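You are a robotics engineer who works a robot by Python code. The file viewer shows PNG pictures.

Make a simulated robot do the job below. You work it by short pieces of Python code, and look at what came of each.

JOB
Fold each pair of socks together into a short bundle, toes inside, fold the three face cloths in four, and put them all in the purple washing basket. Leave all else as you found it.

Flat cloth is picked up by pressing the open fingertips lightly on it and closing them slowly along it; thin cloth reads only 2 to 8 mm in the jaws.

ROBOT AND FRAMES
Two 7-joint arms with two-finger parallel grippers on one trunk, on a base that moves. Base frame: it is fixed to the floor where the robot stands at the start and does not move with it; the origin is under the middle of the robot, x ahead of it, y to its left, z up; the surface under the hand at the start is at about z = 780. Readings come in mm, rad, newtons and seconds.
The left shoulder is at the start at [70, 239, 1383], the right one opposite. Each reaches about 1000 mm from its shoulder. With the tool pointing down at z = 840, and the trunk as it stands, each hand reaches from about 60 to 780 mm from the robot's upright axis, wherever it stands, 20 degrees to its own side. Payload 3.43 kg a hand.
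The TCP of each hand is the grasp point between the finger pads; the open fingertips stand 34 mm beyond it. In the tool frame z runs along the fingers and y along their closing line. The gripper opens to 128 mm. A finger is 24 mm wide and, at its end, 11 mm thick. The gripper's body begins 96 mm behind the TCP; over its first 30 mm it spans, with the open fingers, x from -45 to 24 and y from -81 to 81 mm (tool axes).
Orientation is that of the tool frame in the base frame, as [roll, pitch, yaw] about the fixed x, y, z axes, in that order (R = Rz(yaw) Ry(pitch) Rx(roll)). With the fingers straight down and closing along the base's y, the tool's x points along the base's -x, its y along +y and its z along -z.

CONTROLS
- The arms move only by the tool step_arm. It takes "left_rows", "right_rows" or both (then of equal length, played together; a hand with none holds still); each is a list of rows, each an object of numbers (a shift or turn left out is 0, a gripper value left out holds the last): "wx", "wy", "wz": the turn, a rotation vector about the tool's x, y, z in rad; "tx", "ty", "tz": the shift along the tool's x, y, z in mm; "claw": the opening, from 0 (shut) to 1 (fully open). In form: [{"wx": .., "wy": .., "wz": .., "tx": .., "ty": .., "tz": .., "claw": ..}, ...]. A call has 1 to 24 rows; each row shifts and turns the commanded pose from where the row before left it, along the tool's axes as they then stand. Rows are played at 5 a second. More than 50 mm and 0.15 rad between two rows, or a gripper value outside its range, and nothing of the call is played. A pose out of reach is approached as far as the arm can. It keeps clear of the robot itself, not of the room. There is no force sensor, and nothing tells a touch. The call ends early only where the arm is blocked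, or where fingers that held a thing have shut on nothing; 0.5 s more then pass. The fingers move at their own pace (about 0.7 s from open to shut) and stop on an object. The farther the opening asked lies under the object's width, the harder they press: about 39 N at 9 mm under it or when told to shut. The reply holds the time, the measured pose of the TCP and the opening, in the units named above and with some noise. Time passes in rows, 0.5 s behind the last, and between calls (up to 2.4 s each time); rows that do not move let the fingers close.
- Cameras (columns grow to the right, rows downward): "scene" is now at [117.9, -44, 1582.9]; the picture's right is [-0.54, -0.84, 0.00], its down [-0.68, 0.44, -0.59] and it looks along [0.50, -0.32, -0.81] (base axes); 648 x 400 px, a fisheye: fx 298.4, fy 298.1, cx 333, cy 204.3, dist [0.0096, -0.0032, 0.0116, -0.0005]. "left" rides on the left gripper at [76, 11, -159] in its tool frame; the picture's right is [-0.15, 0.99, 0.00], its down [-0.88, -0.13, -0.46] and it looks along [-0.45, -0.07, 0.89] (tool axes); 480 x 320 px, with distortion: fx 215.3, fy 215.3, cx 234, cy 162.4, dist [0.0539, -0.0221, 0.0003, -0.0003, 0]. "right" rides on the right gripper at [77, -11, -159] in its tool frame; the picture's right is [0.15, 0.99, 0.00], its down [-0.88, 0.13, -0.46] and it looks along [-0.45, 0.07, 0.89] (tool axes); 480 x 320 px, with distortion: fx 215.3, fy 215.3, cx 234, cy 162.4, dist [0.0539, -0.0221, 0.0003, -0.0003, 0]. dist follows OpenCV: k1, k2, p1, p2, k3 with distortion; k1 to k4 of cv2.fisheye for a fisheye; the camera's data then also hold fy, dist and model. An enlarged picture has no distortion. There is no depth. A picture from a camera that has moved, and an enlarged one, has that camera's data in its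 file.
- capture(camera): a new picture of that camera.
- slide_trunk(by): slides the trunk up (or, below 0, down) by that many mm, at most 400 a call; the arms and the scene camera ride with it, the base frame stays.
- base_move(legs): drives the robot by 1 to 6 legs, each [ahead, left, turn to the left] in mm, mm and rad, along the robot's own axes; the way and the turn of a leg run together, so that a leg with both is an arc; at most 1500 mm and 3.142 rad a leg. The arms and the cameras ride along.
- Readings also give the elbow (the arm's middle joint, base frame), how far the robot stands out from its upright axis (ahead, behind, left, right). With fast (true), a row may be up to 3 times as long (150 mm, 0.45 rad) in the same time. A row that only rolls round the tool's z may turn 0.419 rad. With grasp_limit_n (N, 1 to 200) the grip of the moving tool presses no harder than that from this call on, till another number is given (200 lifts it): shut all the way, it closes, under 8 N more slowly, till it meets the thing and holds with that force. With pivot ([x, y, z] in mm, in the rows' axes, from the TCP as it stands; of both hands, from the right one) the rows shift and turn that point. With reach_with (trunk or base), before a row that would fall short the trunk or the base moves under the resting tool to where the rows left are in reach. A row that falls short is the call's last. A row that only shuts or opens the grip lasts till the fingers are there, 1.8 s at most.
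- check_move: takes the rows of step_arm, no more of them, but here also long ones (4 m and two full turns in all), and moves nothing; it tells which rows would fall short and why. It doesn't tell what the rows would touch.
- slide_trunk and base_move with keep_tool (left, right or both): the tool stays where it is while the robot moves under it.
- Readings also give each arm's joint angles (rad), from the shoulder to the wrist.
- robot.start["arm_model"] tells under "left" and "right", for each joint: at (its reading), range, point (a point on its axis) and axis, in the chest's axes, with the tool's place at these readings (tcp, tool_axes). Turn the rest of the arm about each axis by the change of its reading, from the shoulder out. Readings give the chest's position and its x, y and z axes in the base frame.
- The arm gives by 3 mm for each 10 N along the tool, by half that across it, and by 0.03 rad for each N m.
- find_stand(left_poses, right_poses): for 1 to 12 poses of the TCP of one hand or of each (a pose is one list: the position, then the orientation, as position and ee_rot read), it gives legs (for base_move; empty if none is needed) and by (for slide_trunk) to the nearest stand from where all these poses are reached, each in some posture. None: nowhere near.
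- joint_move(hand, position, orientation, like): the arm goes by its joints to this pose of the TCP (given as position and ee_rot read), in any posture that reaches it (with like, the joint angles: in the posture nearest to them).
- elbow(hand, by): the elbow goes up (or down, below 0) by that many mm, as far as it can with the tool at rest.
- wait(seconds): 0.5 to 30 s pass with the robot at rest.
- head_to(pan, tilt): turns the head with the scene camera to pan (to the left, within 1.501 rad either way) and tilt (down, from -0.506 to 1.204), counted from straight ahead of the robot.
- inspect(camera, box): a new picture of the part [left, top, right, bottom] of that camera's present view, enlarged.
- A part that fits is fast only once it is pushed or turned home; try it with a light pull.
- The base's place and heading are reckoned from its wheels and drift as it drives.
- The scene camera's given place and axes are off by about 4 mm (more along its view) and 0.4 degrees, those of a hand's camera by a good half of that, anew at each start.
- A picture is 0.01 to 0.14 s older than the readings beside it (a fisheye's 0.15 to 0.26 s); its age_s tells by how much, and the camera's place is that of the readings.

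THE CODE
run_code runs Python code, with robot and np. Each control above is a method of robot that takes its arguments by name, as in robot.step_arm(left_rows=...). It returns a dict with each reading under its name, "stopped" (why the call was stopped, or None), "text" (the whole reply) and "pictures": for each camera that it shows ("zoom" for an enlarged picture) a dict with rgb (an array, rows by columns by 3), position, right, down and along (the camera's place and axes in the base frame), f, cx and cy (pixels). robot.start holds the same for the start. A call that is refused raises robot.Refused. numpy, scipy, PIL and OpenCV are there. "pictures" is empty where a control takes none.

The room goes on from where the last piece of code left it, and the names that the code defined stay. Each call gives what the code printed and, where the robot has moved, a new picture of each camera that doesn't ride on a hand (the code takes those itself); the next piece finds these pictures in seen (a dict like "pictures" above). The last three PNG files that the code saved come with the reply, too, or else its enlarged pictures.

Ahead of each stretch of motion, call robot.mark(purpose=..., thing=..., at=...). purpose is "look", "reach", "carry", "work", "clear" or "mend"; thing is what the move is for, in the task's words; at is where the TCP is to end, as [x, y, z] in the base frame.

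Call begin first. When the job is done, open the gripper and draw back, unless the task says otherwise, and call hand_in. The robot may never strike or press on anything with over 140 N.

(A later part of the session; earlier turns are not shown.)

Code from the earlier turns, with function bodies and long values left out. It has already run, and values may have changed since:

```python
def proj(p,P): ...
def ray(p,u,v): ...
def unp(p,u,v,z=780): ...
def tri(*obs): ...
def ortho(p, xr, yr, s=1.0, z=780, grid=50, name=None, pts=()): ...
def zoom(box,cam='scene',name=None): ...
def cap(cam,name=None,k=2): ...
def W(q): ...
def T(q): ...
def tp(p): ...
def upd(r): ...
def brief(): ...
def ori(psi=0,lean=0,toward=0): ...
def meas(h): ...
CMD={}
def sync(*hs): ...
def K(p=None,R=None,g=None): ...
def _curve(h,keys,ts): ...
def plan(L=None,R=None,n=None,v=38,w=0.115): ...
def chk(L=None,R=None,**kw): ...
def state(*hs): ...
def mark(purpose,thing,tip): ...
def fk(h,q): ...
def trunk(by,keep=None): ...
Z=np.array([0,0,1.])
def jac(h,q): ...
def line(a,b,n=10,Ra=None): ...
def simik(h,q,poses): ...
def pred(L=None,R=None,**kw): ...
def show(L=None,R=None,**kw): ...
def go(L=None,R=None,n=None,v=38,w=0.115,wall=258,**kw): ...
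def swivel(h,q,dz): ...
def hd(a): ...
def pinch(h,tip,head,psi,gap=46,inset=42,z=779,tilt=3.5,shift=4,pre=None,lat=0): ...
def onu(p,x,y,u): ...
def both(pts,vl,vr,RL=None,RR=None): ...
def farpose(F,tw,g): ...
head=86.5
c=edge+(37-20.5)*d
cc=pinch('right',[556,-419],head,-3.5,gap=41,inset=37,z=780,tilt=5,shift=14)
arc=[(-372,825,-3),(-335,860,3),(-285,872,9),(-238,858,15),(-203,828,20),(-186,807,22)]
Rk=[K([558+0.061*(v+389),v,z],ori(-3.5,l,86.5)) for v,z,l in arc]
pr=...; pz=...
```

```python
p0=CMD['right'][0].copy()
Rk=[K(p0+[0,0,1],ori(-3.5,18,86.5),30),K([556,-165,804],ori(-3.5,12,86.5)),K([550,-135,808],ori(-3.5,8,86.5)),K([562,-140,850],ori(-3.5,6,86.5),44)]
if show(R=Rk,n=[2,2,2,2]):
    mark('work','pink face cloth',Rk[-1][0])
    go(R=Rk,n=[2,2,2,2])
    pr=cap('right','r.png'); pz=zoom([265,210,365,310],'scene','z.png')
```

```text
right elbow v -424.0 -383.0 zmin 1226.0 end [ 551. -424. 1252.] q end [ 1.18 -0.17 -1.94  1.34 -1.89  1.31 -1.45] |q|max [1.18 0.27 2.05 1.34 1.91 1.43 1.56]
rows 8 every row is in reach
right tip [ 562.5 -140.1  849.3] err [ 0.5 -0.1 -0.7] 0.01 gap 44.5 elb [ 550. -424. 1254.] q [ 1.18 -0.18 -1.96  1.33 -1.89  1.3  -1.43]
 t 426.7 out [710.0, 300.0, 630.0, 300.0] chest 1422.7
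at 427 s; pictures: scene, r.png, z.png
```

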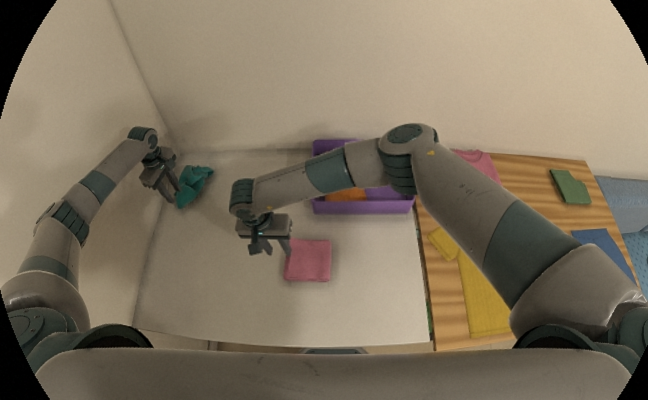

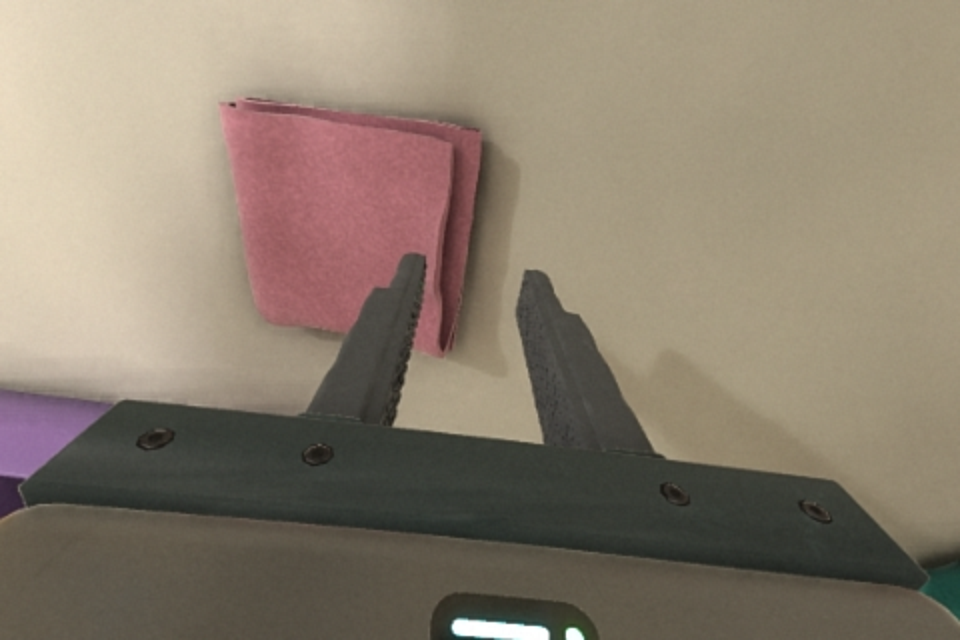

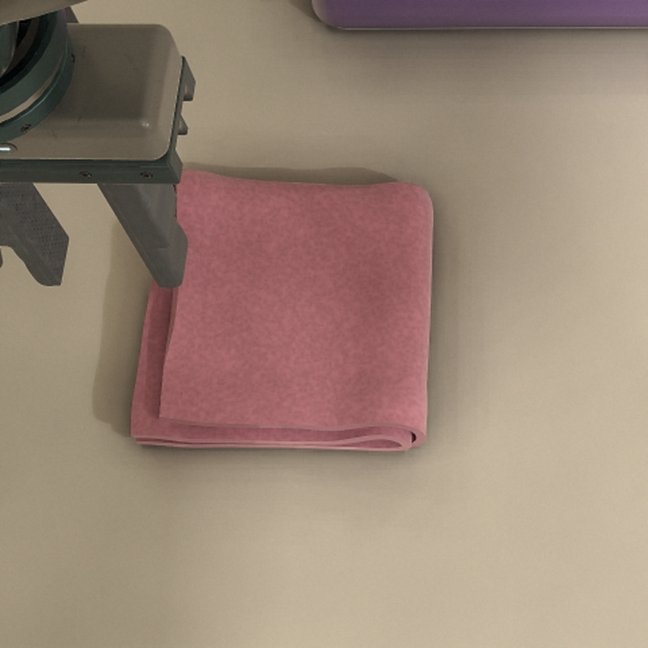

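```python
print([unp(tp(pr),x/2,y/2,z).round(1).tolist() for x,y,z in ((482,130,790),(470,235,790),(454,348,790),(452,143,795),(440,235,795),(443,355,797),(221,104,797),(262,318,795))])
cz=[K([568,-185,800],ori(-3.5,7,86.5)),K([600,-230,930],ori(-2,2,86.5)),K([720,-400,985],ori(0)),K([815,-505,975]),K([815,-510,895]),K([815,-485,845],ori(0,9,90)),K([815,-452,807],ori(0,16,90)),K([815,-410,815])]
show(R=cz)
pb=zoom([305,130,420,225],'scene','z.png')
```

```text
[[497.9, -143.9, 790.0], [554.8, -145.6, 790.0], [633.9, -149.9, 790.0], [505.2, -158.9, 795.0], [555.4, -162.9, 795.0], [636.3, -156.2, 797.0], [498.4, -283.2, 797.0], [626.4, -280.8, 795.0]]
right elbow v -698.0 -435.0 zmin 1231.0 end [ 559. -484. 1246.] q end [ 1.17 -0.03 -1.95  0.56 -1.72  1.21 -2.4 ] |q|max [1.46 0.49 2.01 1.7  1.93 1.28 2.46]
rows 25 every row is in reach
at 427 s; pictures: scene, z.png
```

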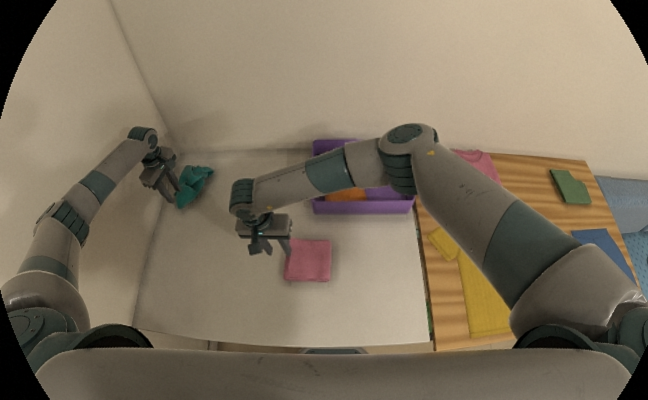

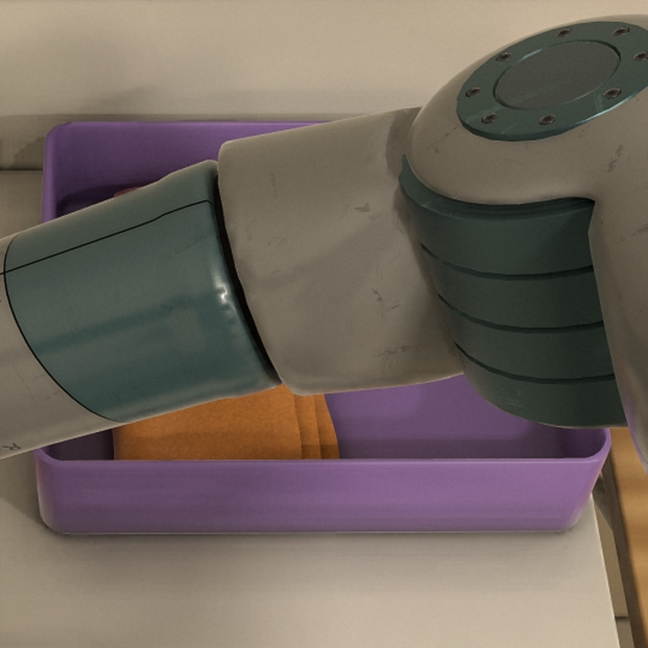

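```python
head=-92.5; d=hd(head); edge=np.array([566,-146,0.]); c=edge+(49-53/2)*d
mark('reach','pink face cloth',c+786*Z)
go(R=[K(c+815*Z,ori(-2.5,7,head+180),53)],n=[2],quiet=True)
cc=pinch('right',[566,-146],head,-2.5,gap=53,inset=49,z=786,tilt=7,shift=16)
pr=cap('right','r.png'); print(cc); pz=zoom([265,210,365,310],'scene','z.png')
```

```text
right tip [ 565.1 -181.8  791.9] err [0.8 2.7 5.9] 0.009 gap 9.7 elb [ 541. -448. 1225.] q [ 1.12 -0.13 -2.02  1.29 -1.94  1.22 -1.49]
 t 430.8 out [710.0, 300.0, 620.0, 300.0] chest 1422.8
[ 564.32065359 -184.46335653    0.        ]
at 431 s; pictures: scene, r.png, z.png
```

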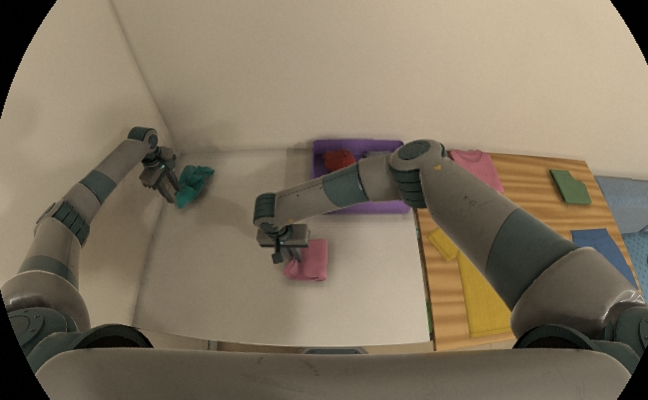

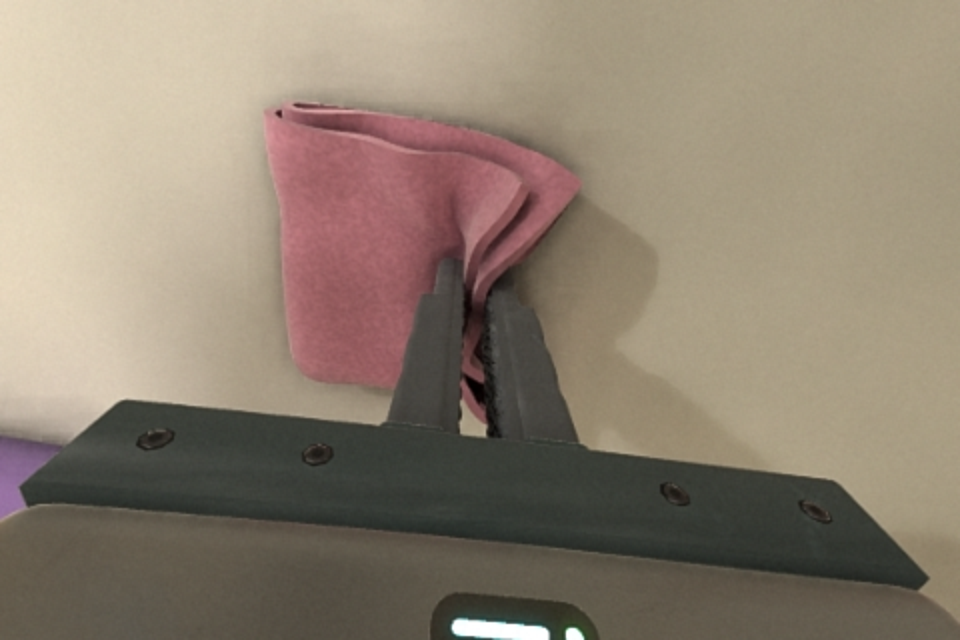

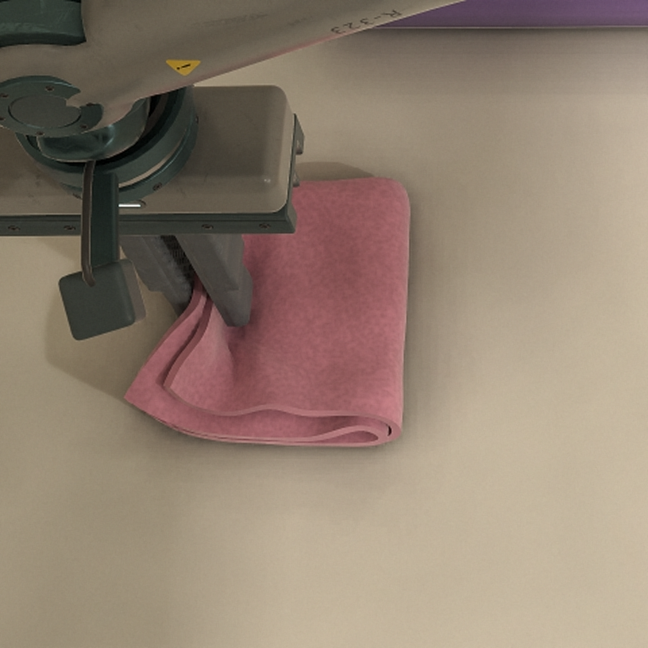

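```python
zr=zoom([210,70,310,170],'right','r.png'); zr2=zoom([215,140,265,225],'right','r2.png'); pz=zoom([278,245,313,280],'scene','z.png')
```

```text
at 431 s; pictures: r.png, r2.png, z.png
```

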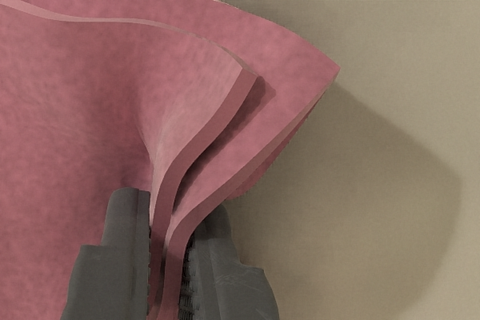

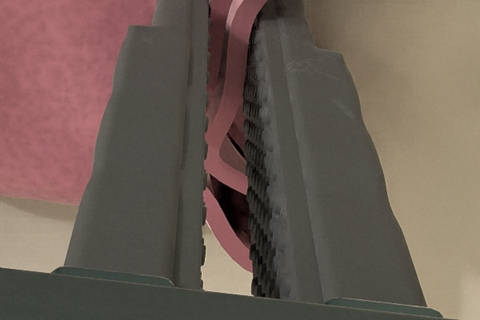

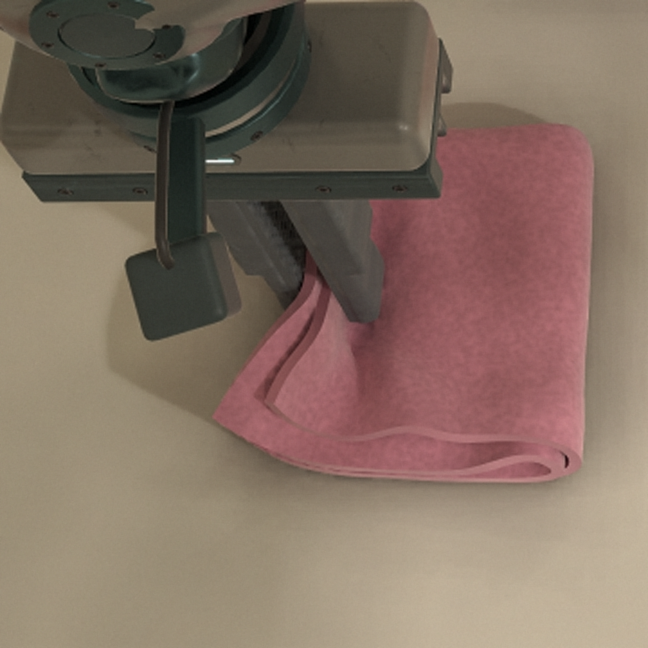

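```python
mark('mend','pink face cloth',[565,-159,800])
go(R=[K([565,-176,794],None,30),K([566,-158,800],ori(-2.5,10,87.5),62),K()],n=[2,3,1])
pr=cap('right','r.png'); pz=zoom([265,210,365,310],'scene','z.png')
```

```text
right tip [ 566.7 -158.5  799.6] err [ 0.7 -0.5 -0.4] 0.003 gap 61.9 elb [ 532. -410. 1228.] q [ 1.11 -0.22 -2.02  1.18 -1.89  1.28 -1.53]
 t 432.2 out [710.0, 300.0, 630.0, 310.0] chest 1422.7
at 432 s; pictures: scene, r.png, z.png
```

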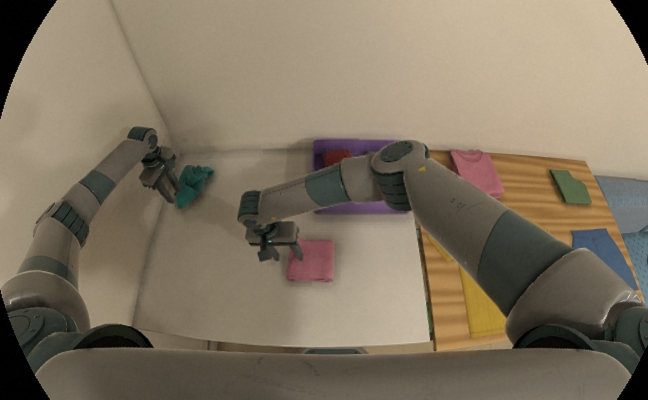

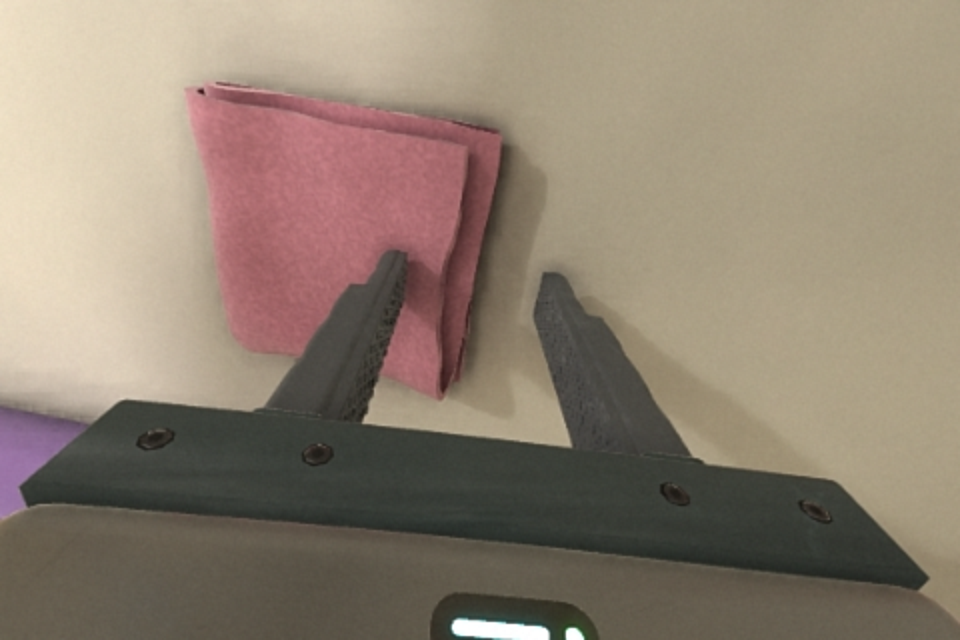

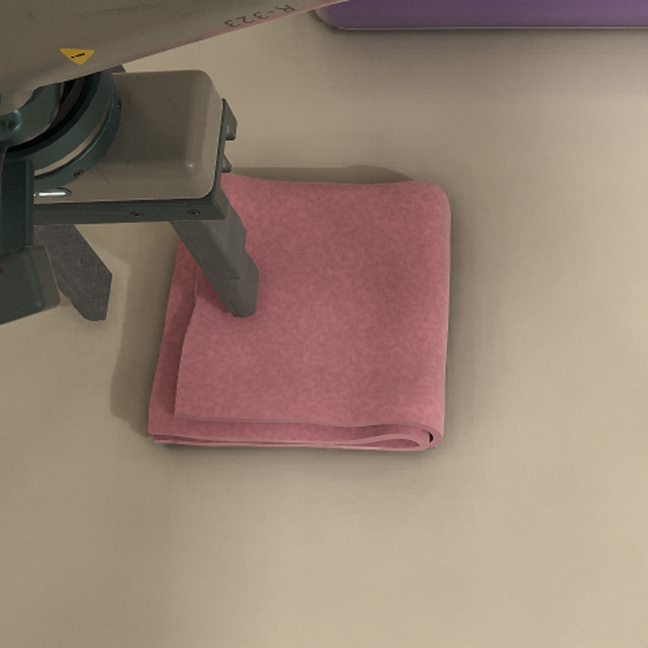

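```python
print([unp(tp(pr),x/2,y/2,z).round(1).tolist() for x,y,z in ((501,134,790),(478,260,790),(458,381,788),(447,265,795))])
mark('work','pink face cloth',[565,-195,786])
go(R=[K([566,-174,796],ori(-2.5,10,87.5),56),K([566,-174,780])],n=[2,2])
go(R=[K([565.5,-183,779],None,36),K([565,-193,783],None,16),K([565,-194,786],None,0),K()],n=[3,3,2,1])
zr=zoom([210,70,310,170],'right','r.png'); pz=zoom([278,235,323,280],'scene','z.png')
```

```text
[[500.1, -152.4, 790.0], [557.0, -155.8, 790.0], [631.0, -159.3, 788.0], [560.3, -170.1, 795.0]]
right tip [ 566.4 -174.1  786.6] err [ 0.4 -0.1  6.6] 0.001 gap 55.6 elb [ 532. -422. 1221.] q [ 1.1  -0.19 -2.03  1.18 -1.9   1.26 -1.54]
 t 433.6 out [710.0, 300.0, 620.0, 310.0] chest 1423.0
right tip [ 565.3 -192.2  790.4] err [0.3 1.8 4.4] 0.006 gap 11.8 elb [ 540. -440. 1226.] q [ 1.12 -0.15 -2.04  1.25 -1.92  1.26 -1.5 ]
 t 435.6 out [710.0, 300.0, 620.0, 300.0] chest 1422.7
at 436 s; pictures: scene, r.png, z.png
```

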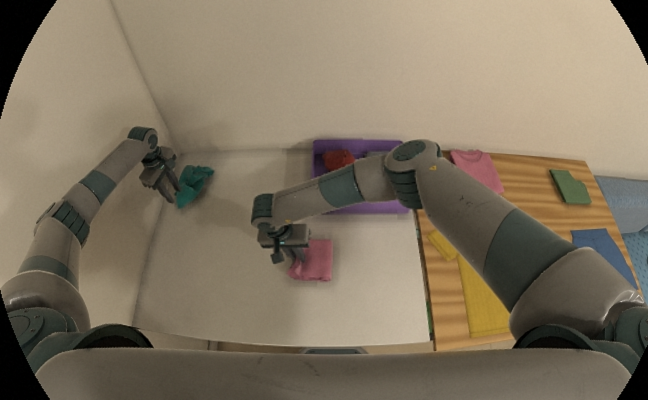

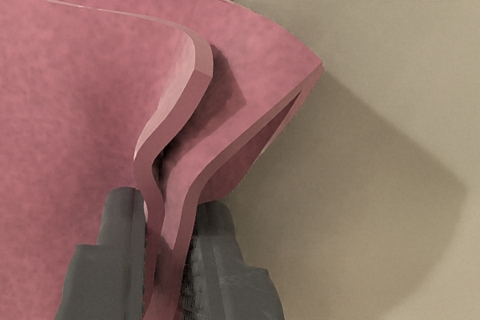

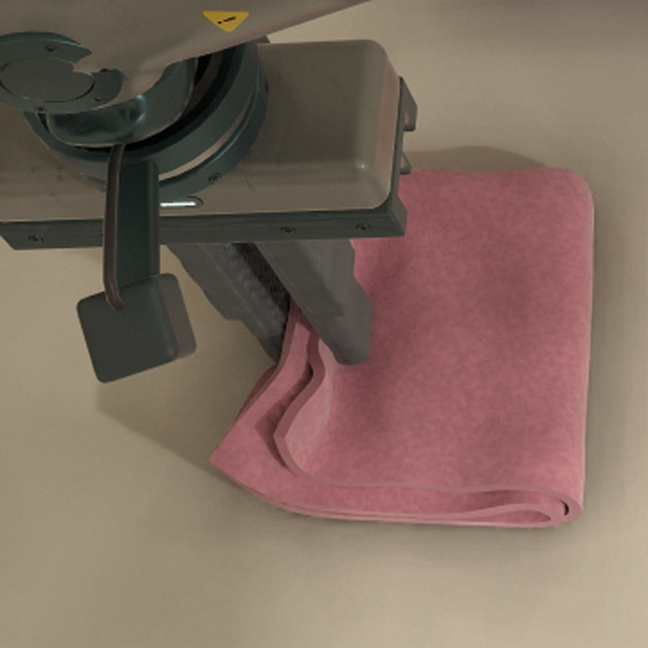

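```python
mark('carry','pink face cloth',[568,-205,825])
go(R=[K([567,-203,822],ori(-2.5,6,87.5))],n=[3])
zr=zoom([190,50,320,180],'right','r.png'); pz=zoom([278,232,338,292],'scene','z.png')
```

```text
right tip [ 567.5 -203.5  822.1] err [ 0.5 -0.5  0.1] 0.005 gap 11.5 elb [ 558. -478. 1247.] q [ 1.18 -0.06 -2.01  1.42 -1.93  1.24 -1.45]
 t 436.8 out [710.0, 300.0, 620.0, 300.0] chest 1422.7
at 437 s; pictures: scene, r.png, z.png
```

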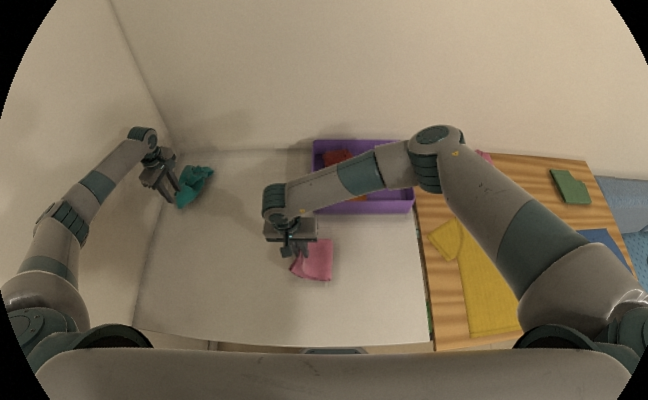

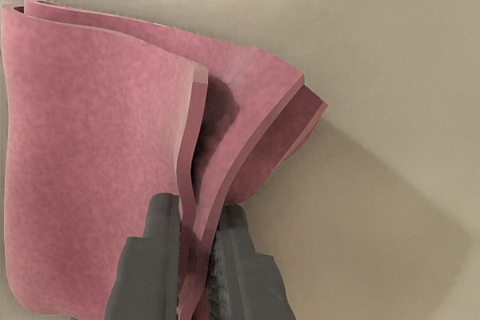

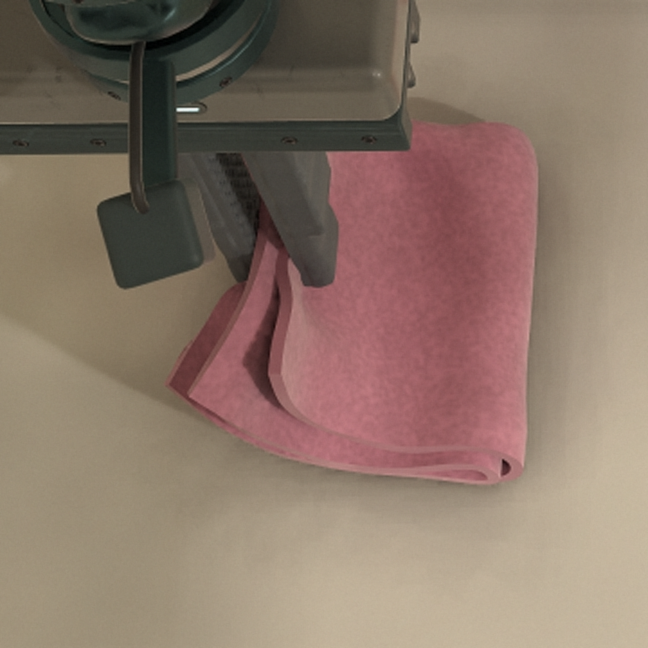

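```python
mark('carry','pink face cloth',[815,-495,965])
go(R=[K([575,-245,885],ori(-2,3,88)),K([625,-320,960],ori(-1)),K([730,-430,985],ori(0)),K([812,-495,970])],n=[3,3,5,4])
pr=cap('right','r.png'); pz=zoom([345,130,445,230],'scene','z.png')
```

```text
right tip [ 811.9 -495.7  970.7] err [-0.1 -0.7  0.7] 0.009 gap 11.3 elb [ 559. -699. 1360.] q [ 1.43  0.47 -1.84  1.25 -1.6   1.22 -2.34]
 t 440.5 out [770.0, 300.0, 620.0, 490.0] chest 1422.7
at 441 s; pictures: scene, r.png, z.png
```

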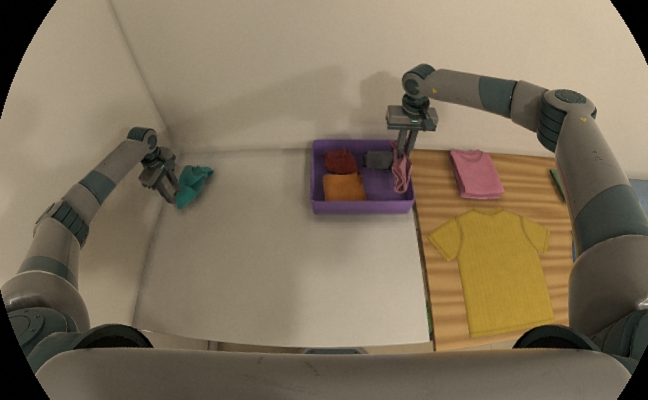

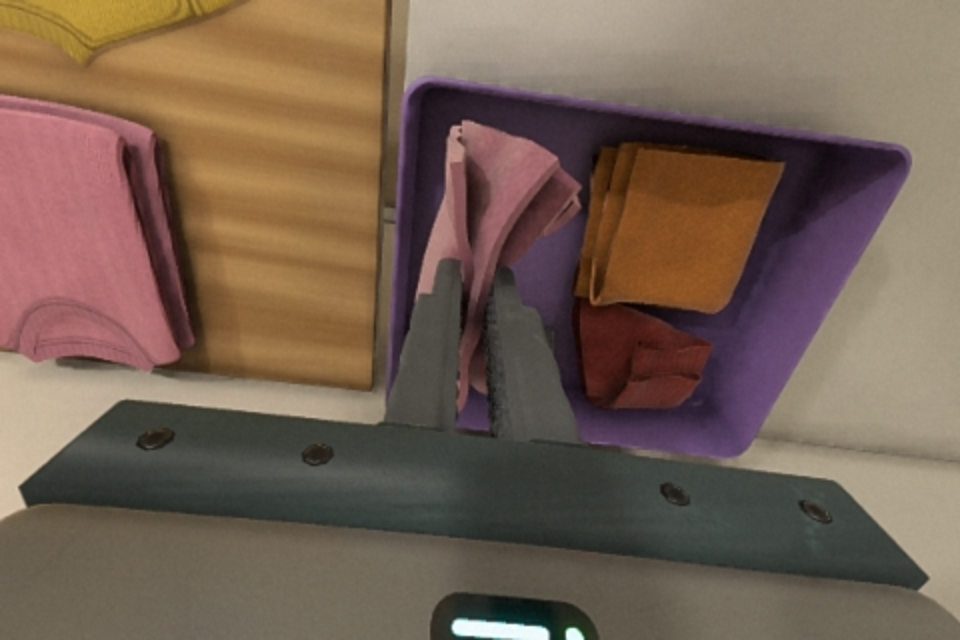

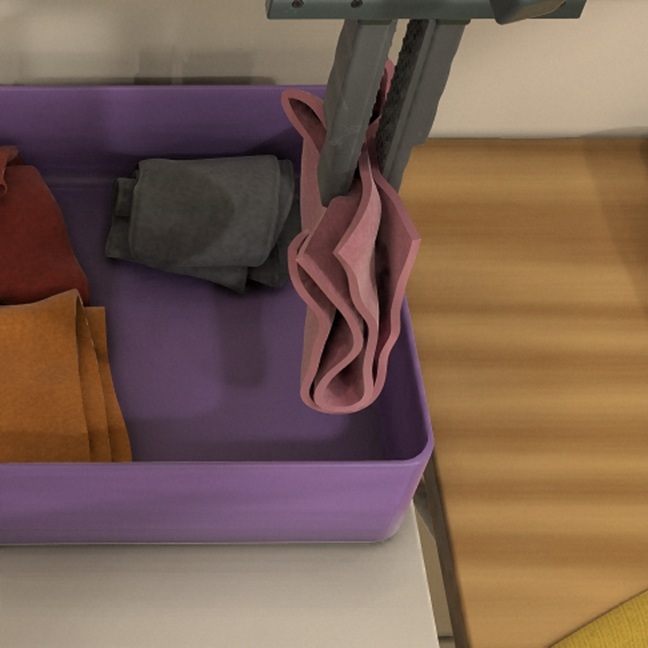

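```python
print('spine near',tri((tp(pz),345,410),(tp(pr),460/2,124/2)))
print('top corner',tri((tp(pz),418,240),(tp(pr),457/2,162/2)))
print('3rd corner',tri((tp(pz),338,255),(tp(pr),556/2,160/2)))
print('rim',unp(tp(pr),412/2,90/2,858),unp(tp(pr),400/2,200/2,858),unp(tp(pr),392/2,370/2,858),unp(tp(pr),520/2,92/2,858))
print('orange edge',unp(tp(pr),601/2,148/2,788),unp(tp(pr),576/2,295/2,788),unp(tp(pr),783/2,163/2,797),unp(tp(pr),722/2,310/2,797))
print('grey front',unp(tp(pz),245,290,790)+[6,0,0],unp(tp(pz),110,255,790)+[6,0,0])
Rk=[K([813,-508,900]),K([813,-505,872],ori(0,4,90)),K([813,-482,838],ori(0,12,90)),K([813,-452,810],ori(0,20,90))]
show(R=Rk+[K([813,-410,815],ori(0,14,90))],n=[3,2,3,3,2])
```

```text
spine near (array([ 750.02088024, -507.00661371,  864.70415985]), [3.1, 3.1])
top corner (array([ 753.54127076, -509.10218567,  996.89778631]), [2.2, 2.2])
3rd corner (array([ 747.72701923, -473.02695677,  994.1477022 ]), [2.3, 2.3])
rim [ 734.87082709 -541.90575538  858.        ] [ 802.116971   -544.97661682  858.        ] [ 944.28149024 -541.92923615  858.        ] [ 726.37873119 -475.56972253  858.        ]
orange edge [ 754.16767942 -396.73569677  788.        ] [ 881.77488876 -382.92122545  788.        ] [ 745.64102051 -255.9728046   797.        ] [ 873.77917901 -249.3044719   797.        ]
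grey front [ 895.16291039 -477.30648121  790.        ] [ 921.72471871 -399.26354952  790.        ]
right elbow v -691.0 -501.0 zmin 1245.0 end [ 563. -501. 1250.] q end [ 1.18  0.01 -1.95  0.63 -1.71  1.2  -2.38] |q|max [1.4  0.47 2.   1.2  1.75 1.23 2.44]
rows 13 every row is in reach
at 441 s; pictures: scene
```

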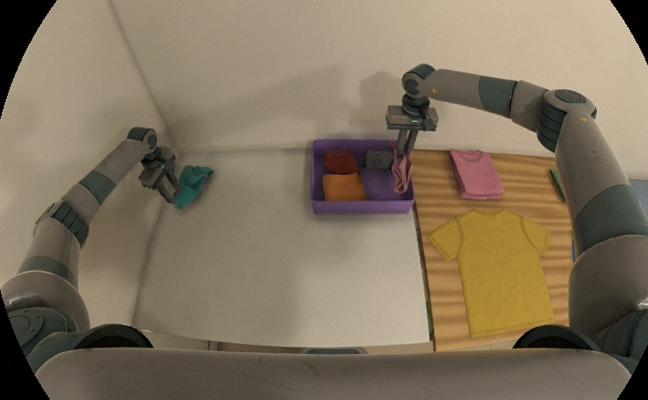

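```python
Rk=[K([813,-503,895]),K([813,-494,868],ori(0,6,90)),K([813,-470,835],ori(0,14,90)),K([813,-443,811],ori(0,20,90))]
if show(R=Rk,n=[3,2,3,3]):
    mark('carry','pink face cloth',Rk[-1][0])
    go(R=Rk,n=[3,2,3,3])
    pr=cap('right','r.png'); pz=zoom([335,130,425,220],'scene','z.png')
```

```text
right elbow v -690.0 -494.0 zmin 1244.0 end [ 560. -494. 1244.] q end [ 1.17 -0.01 -1.99  0.58 -1.74  1.23 -2.38] |q|max [1.4  0.46 1.99 1.2  1.74 1.23 2.43]
rows 11 every row is in reach
right tip [ 813.3 -443.   811.6] err [0.3 0.  0.6] 0.006 gap 11.1 elb [ 559. -501. 1245.] q [ 1.17  0.   -1.99  0.6  -1.76  1.23 -2.36]
 t 444.7 out [770.0, 300.0, 620.0, 310.0] chest 1422.7
at 445 s; pictures: scene, r.png, z.png
```

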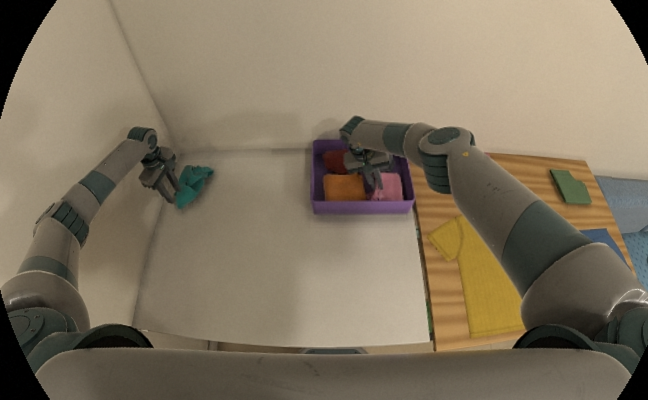

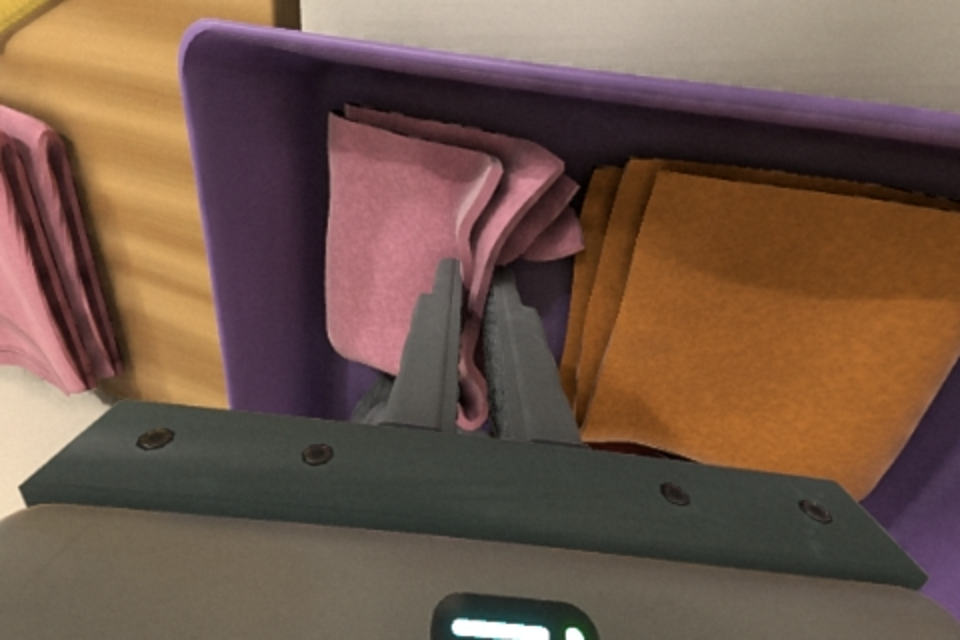

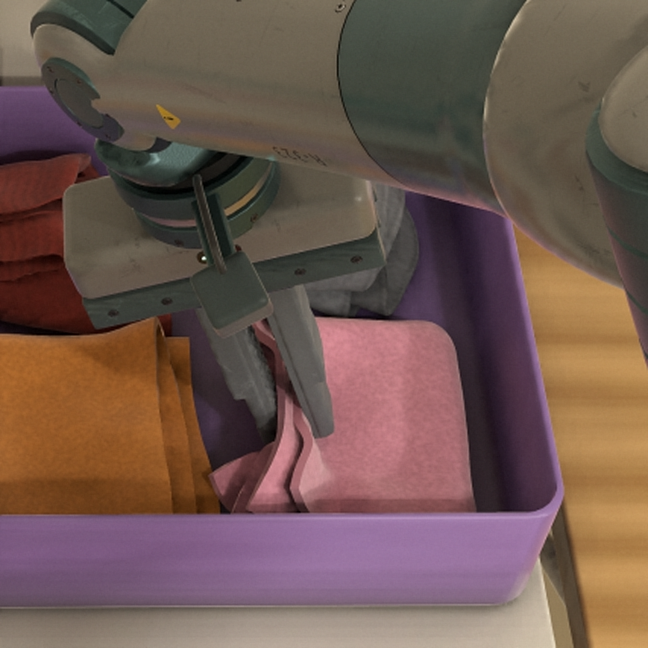

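```python
Rk=[K([813,-432,815],ori(0,16,90),36),K([813,-410,812],ori(0,10,90)),K([813,-392,818],ori(0,7,90)),K([805,-395,900],ori(0,0,90))]
if show(R=Rk,n=[3,2,2,3]):
    mark('clear','pink face cloth',Rk[-1][0])
    go(R=Rk,n=[3,2,2,3])
    pr=cap('right','r.png'); pz=zoom([335,130,425,220],'scene','z.png')
```

```text
right elbow v -607.0 -499.0 zmin 1246.0 end [ 576. -607. 1308.] q end [ 1.31  0.26 -1.83  1.08 -1.64  1.16 -2.28] |q|max [1.31 0.26 1.98 1.08 1.75 1.23 2.39]
rows 10 every row is in reach
right tip [ 804.1 -395.6  900.4] err [-0.9 -0.6  0.4] 0.003 gap 36.1 elb [ 576. -611. 1312.] q [ 1.33  0.26 -1.86  1.09 -1.63  1.15 -2.26]
 t 448.1 out [760.0, 300.0, 620.0, 400.0] chest 1423.2
at 448 s; pictures: scene, r.png, z.png
```

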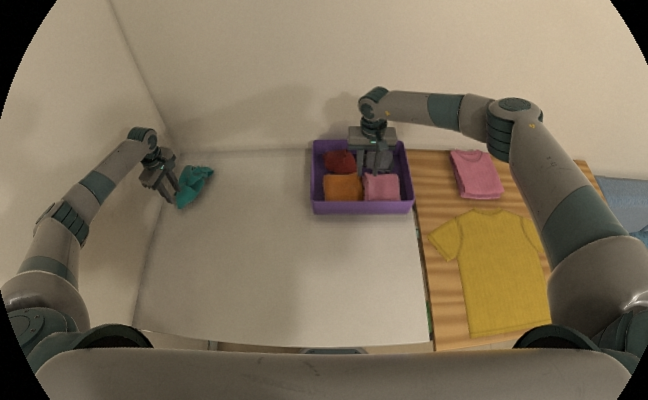

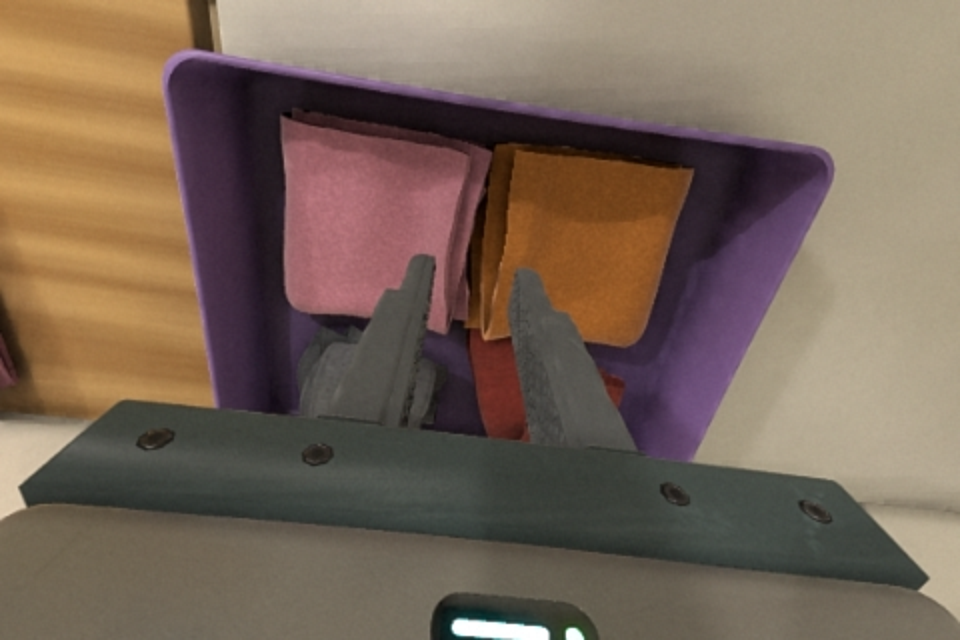

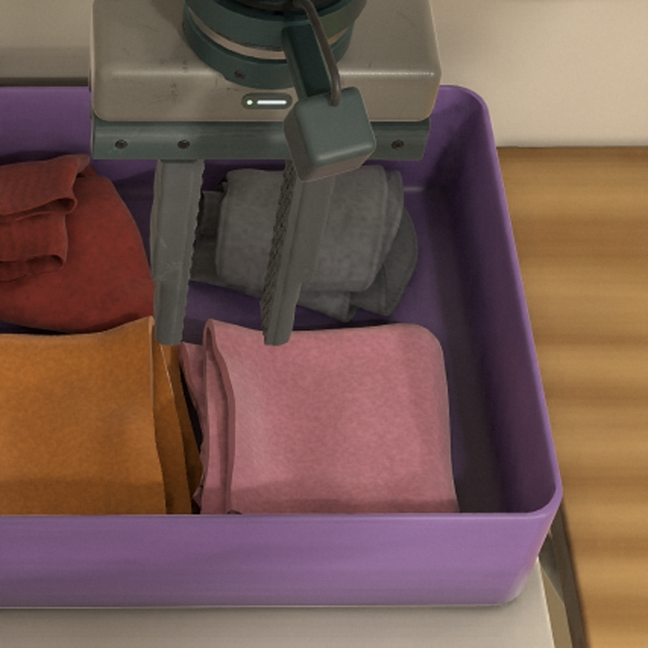

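```python
zr=zoom([190,55,280,180],'right','r.png'); pz=zoom([350,165,392,207],'scene','z.png')
o=ortho(tp(pr),(730,900),(-560,-240),3,z=797,name='o.png')
```

```text
at 448 s; pictures: r.png, z.png, o.png
```

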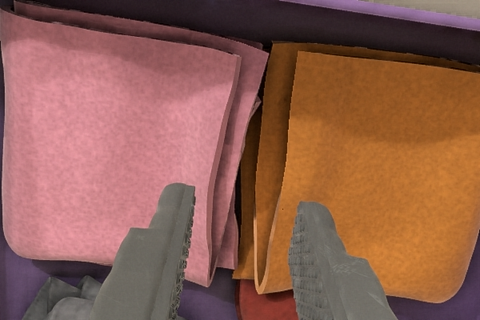

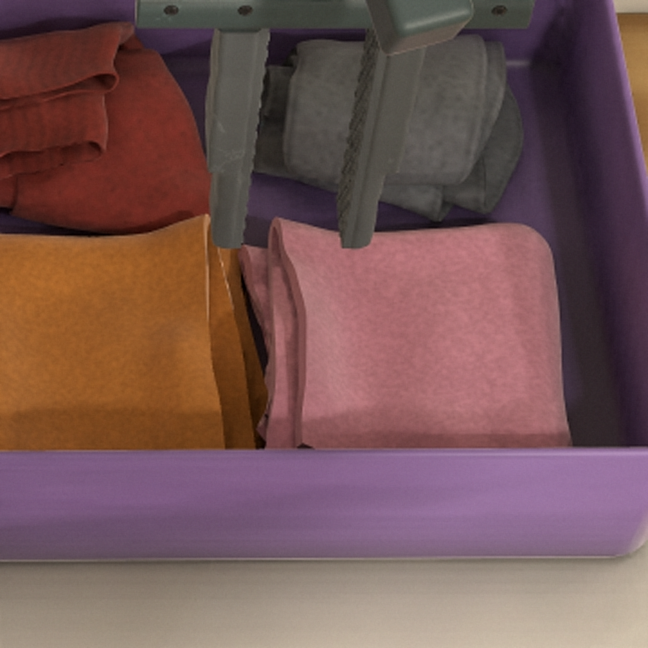

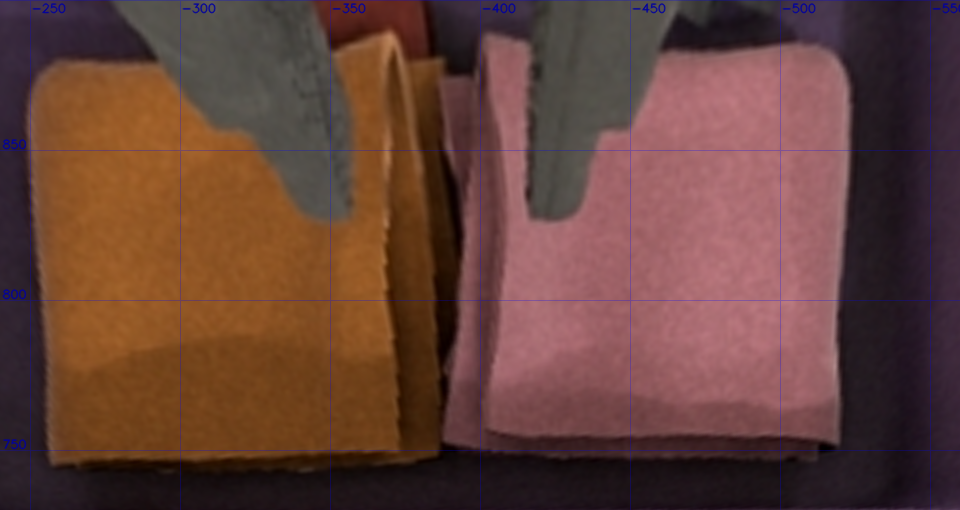

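```python
def curvetri(p1,pts1,p2,pts2,zs=np.arange(780,850,0.5),off=np.array([0,0,0.])):
    P2=np.array(pts2,float); t=np.linspace(0,len(P2)-1,200); C=np.stack([np.interp(t,range(len(P2)),P2[:,i]) for i in (0,1)],1)
    for x,y in pts1:
        best=None
        for z in zs:
            X=unp(p1,x,y,z); q=proj(p2,X+off); dd=np.linalg.norm(C-q,axis=1).min()
            if best is None or dd<best[0]: best=(dd,X)
        print((x,y),best[1].round(1),round(best[0],1))
curvetri(tp(zr),[(235,58),(228,120),(216,175),(208,225),(208,285)],tp(pz),[(278,220),(296,275),(308,330),(307,400),(308,445)],off=np.array([-5,0,0]))
print(tri((tp(zr),208,287),(tp(pz),277,220)), tri((tp(zr),237,268),(tp(pz),241,248)), tri((tp(zr),260,293),(tp(pz),205,216)))
pl=cap('left','l.png')
```

```text
(235, 58) [ 752.7 -403.6  849.5] 0.7
(228, 120) [ 778.1 -403.   849.5] 6.9
(216, 175) [ 803.2 -405.1  849.5] 0.4
(208, 225) [ 835.9 -405.7  830. ] 0.4
(208, 285) [ 884.8 -401.1  803.5] 10.6
(array([ 892.78177929, -403.733411  ,  786.71696851]), [3.8, 3.8]) (array([ 876.74877613, -387.38113036,  787.32468501]), [3.5, 3.5]) (array([ 884.87250869, -371.68330296,  799.86139552]), [3.4, 3.4])
at 448 s; pictures: l.png
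```

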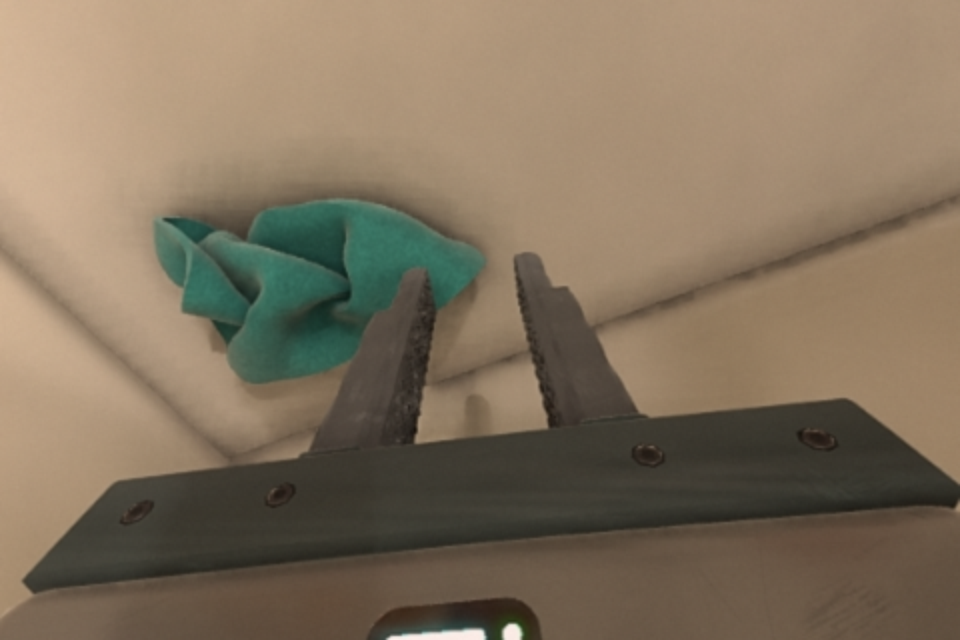

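```python
zl=zoom([160,90,260,180],'left','l.png'); pg=zoom([168,178,208,218],'scene','z.png')
o=ortho(tp(pl),(720,960),(150,350),3,z=783,name='o.png',grid=20)
```

```text
at 448 s; pictures: l.png, z.png, o.png
```

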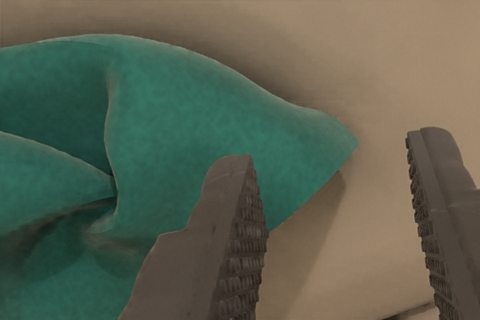

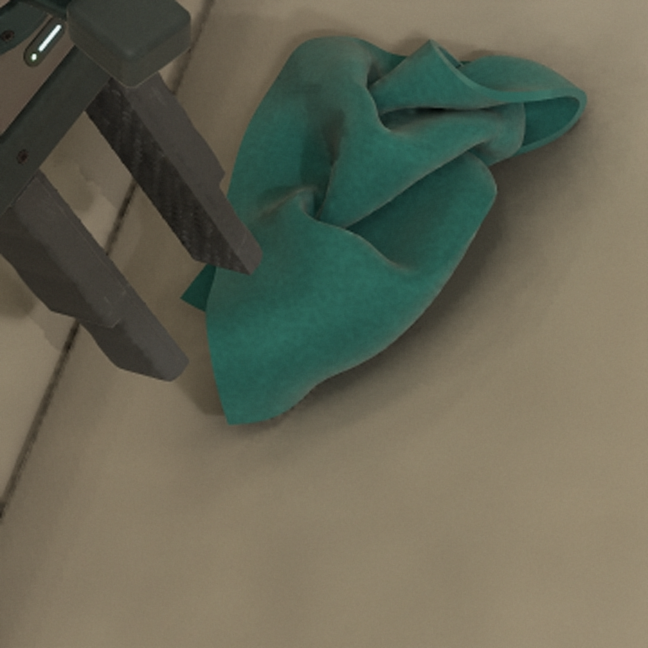

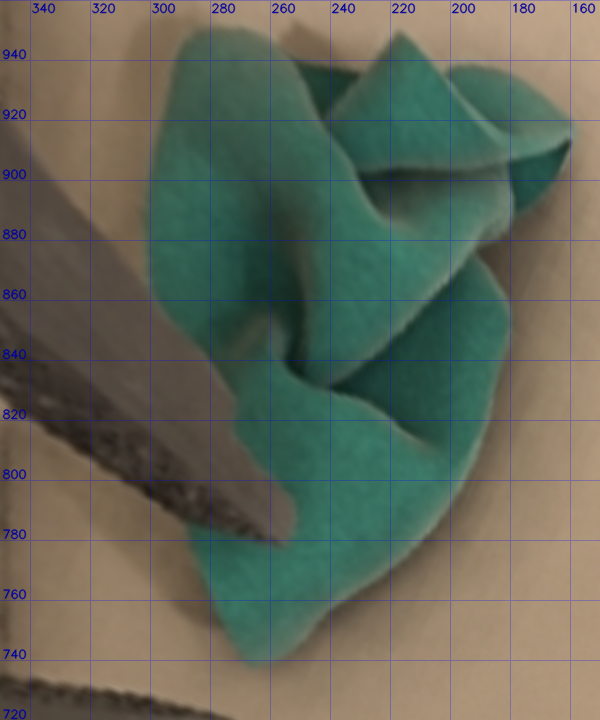

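```python
print(tri((tp(zl),357,147),(tp(pg),228,424)))
for z in (781,786,792,800): print(z,unp(tp(zl),357,147,z).round(1),(unp(tp(pg),228,424,z)+[6,0,0]).round(1))
print('crease',tri((tp(zl),108,70),(tp(pg),410,272)), tri((tp(zl),116,205),(tp(pg),315,217)))
print('right edge'); curvetri(tp(zl),[(330,115),(290,102),(250,78),(200,54),(140,37)],tp(pg),[(228,424),(265,420),(295,404),(318,382),(370,358),(420,312),(460,260),(495,200)],off=np.array([-5,0,0]))
print('left edge'); curvetri(tp(zl),[(340,170),(310,198),(272,230)],tp(pg),[(228,424),(215,385),(207,330),(212,280)],off=np.array([-5,0,0]))
```

```text
(array([738.77610398, 268.34231979, 783.47299214]), [0.6, 0.6])
781 [738.8 269.9 781. ] [746.4 269.4 781. ]
786 [738.3 267.8 786. ] [743.4 266.1 786. ]
792 [737.6 265.4 792. ] [739.7 262.1 792. ]
800 [736.8 262.1 800. ] [734.8 256.7 800. ]
crease (array([801.85239576, 202.37298111, 802.07277834]), [1.0, 1.0]) (array([821.88163813, 243.24354409, 812.11818872]), [0.3, 0.3])
right edge
(330, 115) [742.3 251.  789. ] 0.2
(290, 102) [754.5 242.2 784. ] 0.5
(250, 78) [762.3 226.  792. ] 0.7
(200, 54) [774.5 211.6 791.5] 0.6
(140, 37) [789.  197.4 796.5] 0.2
left edge
(340, 170) [744.4 263.3 810.5] 8.8
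(310, 198) [764.5 283.1 780. ] 5.3
(272, 230) [784.7 290.2 780. ] 1.4
at 448 s; pictures: none, as the robot has not moved
```

```python
head=-15; d=hd(head); tipG=np.array([739,268,0.]); cG=tipG+(36-22)*d
lv=3.5*hd(165)+2.5*hd(-105); RG=ori(75,np.linalg.norm(lv),np.degrees(np.arctan2(lv[1],lv[0])))
Lk=[K(cG+850*Z+[-3,-8,0]),K(cG+812*Z,RG,44)]
Rk=[K([740,-400,950],ori(-30,15,-90)),K([620,-420,985],ori(-90,50,-90),40)]
if show(Lk,Rk,n=[5,9],w=0.135):
    mark('reach','green face cloth',cG+812*Z)
    go(L=Lk,R=Rk,n=[5,9],w=0.135)
    pl=cap('left','l.png'); pz=zoom([110,110,230,230],'scene','z.png')
```

```text
left elbow v 233.0 250.0 zmin 1207.0 end [ 417.  233. 1207.] q end [ 0.8   0.78 -0.99  0.88  1.13 -1.17  1.34] |q|max [0.85 0.83 1.02 1.09 1.13 1.35 1.5 ]
right elbow v -858.0 -623.0 zmin 1289.0 end [ 406. -858. 1289.] q end [ 1.05  0.96 -1.58  1.81 -1.12  0.65 -1.2 ] |q|max [1.34 0.96 1.84 1.81 1.61 1.14 2.2 ]
rows 15 every row is in reach
left tip [752.5 263.9 812.8] err [ 0.  -0.5  0.8] 0.005 gap 42.0 elb [ 415.  227. 1207.] q [ 0.79  0.77 -0.97  0.87  1.12 -1.16  1.33]
right tip [ 618.7 -421.   985. ] err [-1.3 -1.   0. ] 0.005 gap 39.3 elb [ 404. -863. 1286.] q [ 1.05  0.96 -1.58  1.83 -1.15  0.64 -1.17]
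 t 452.1 out [710.0, 300.0, 620.0, 640.0] chest 1422.6
at 452 s; pictures: scene, l.png, z.png
```

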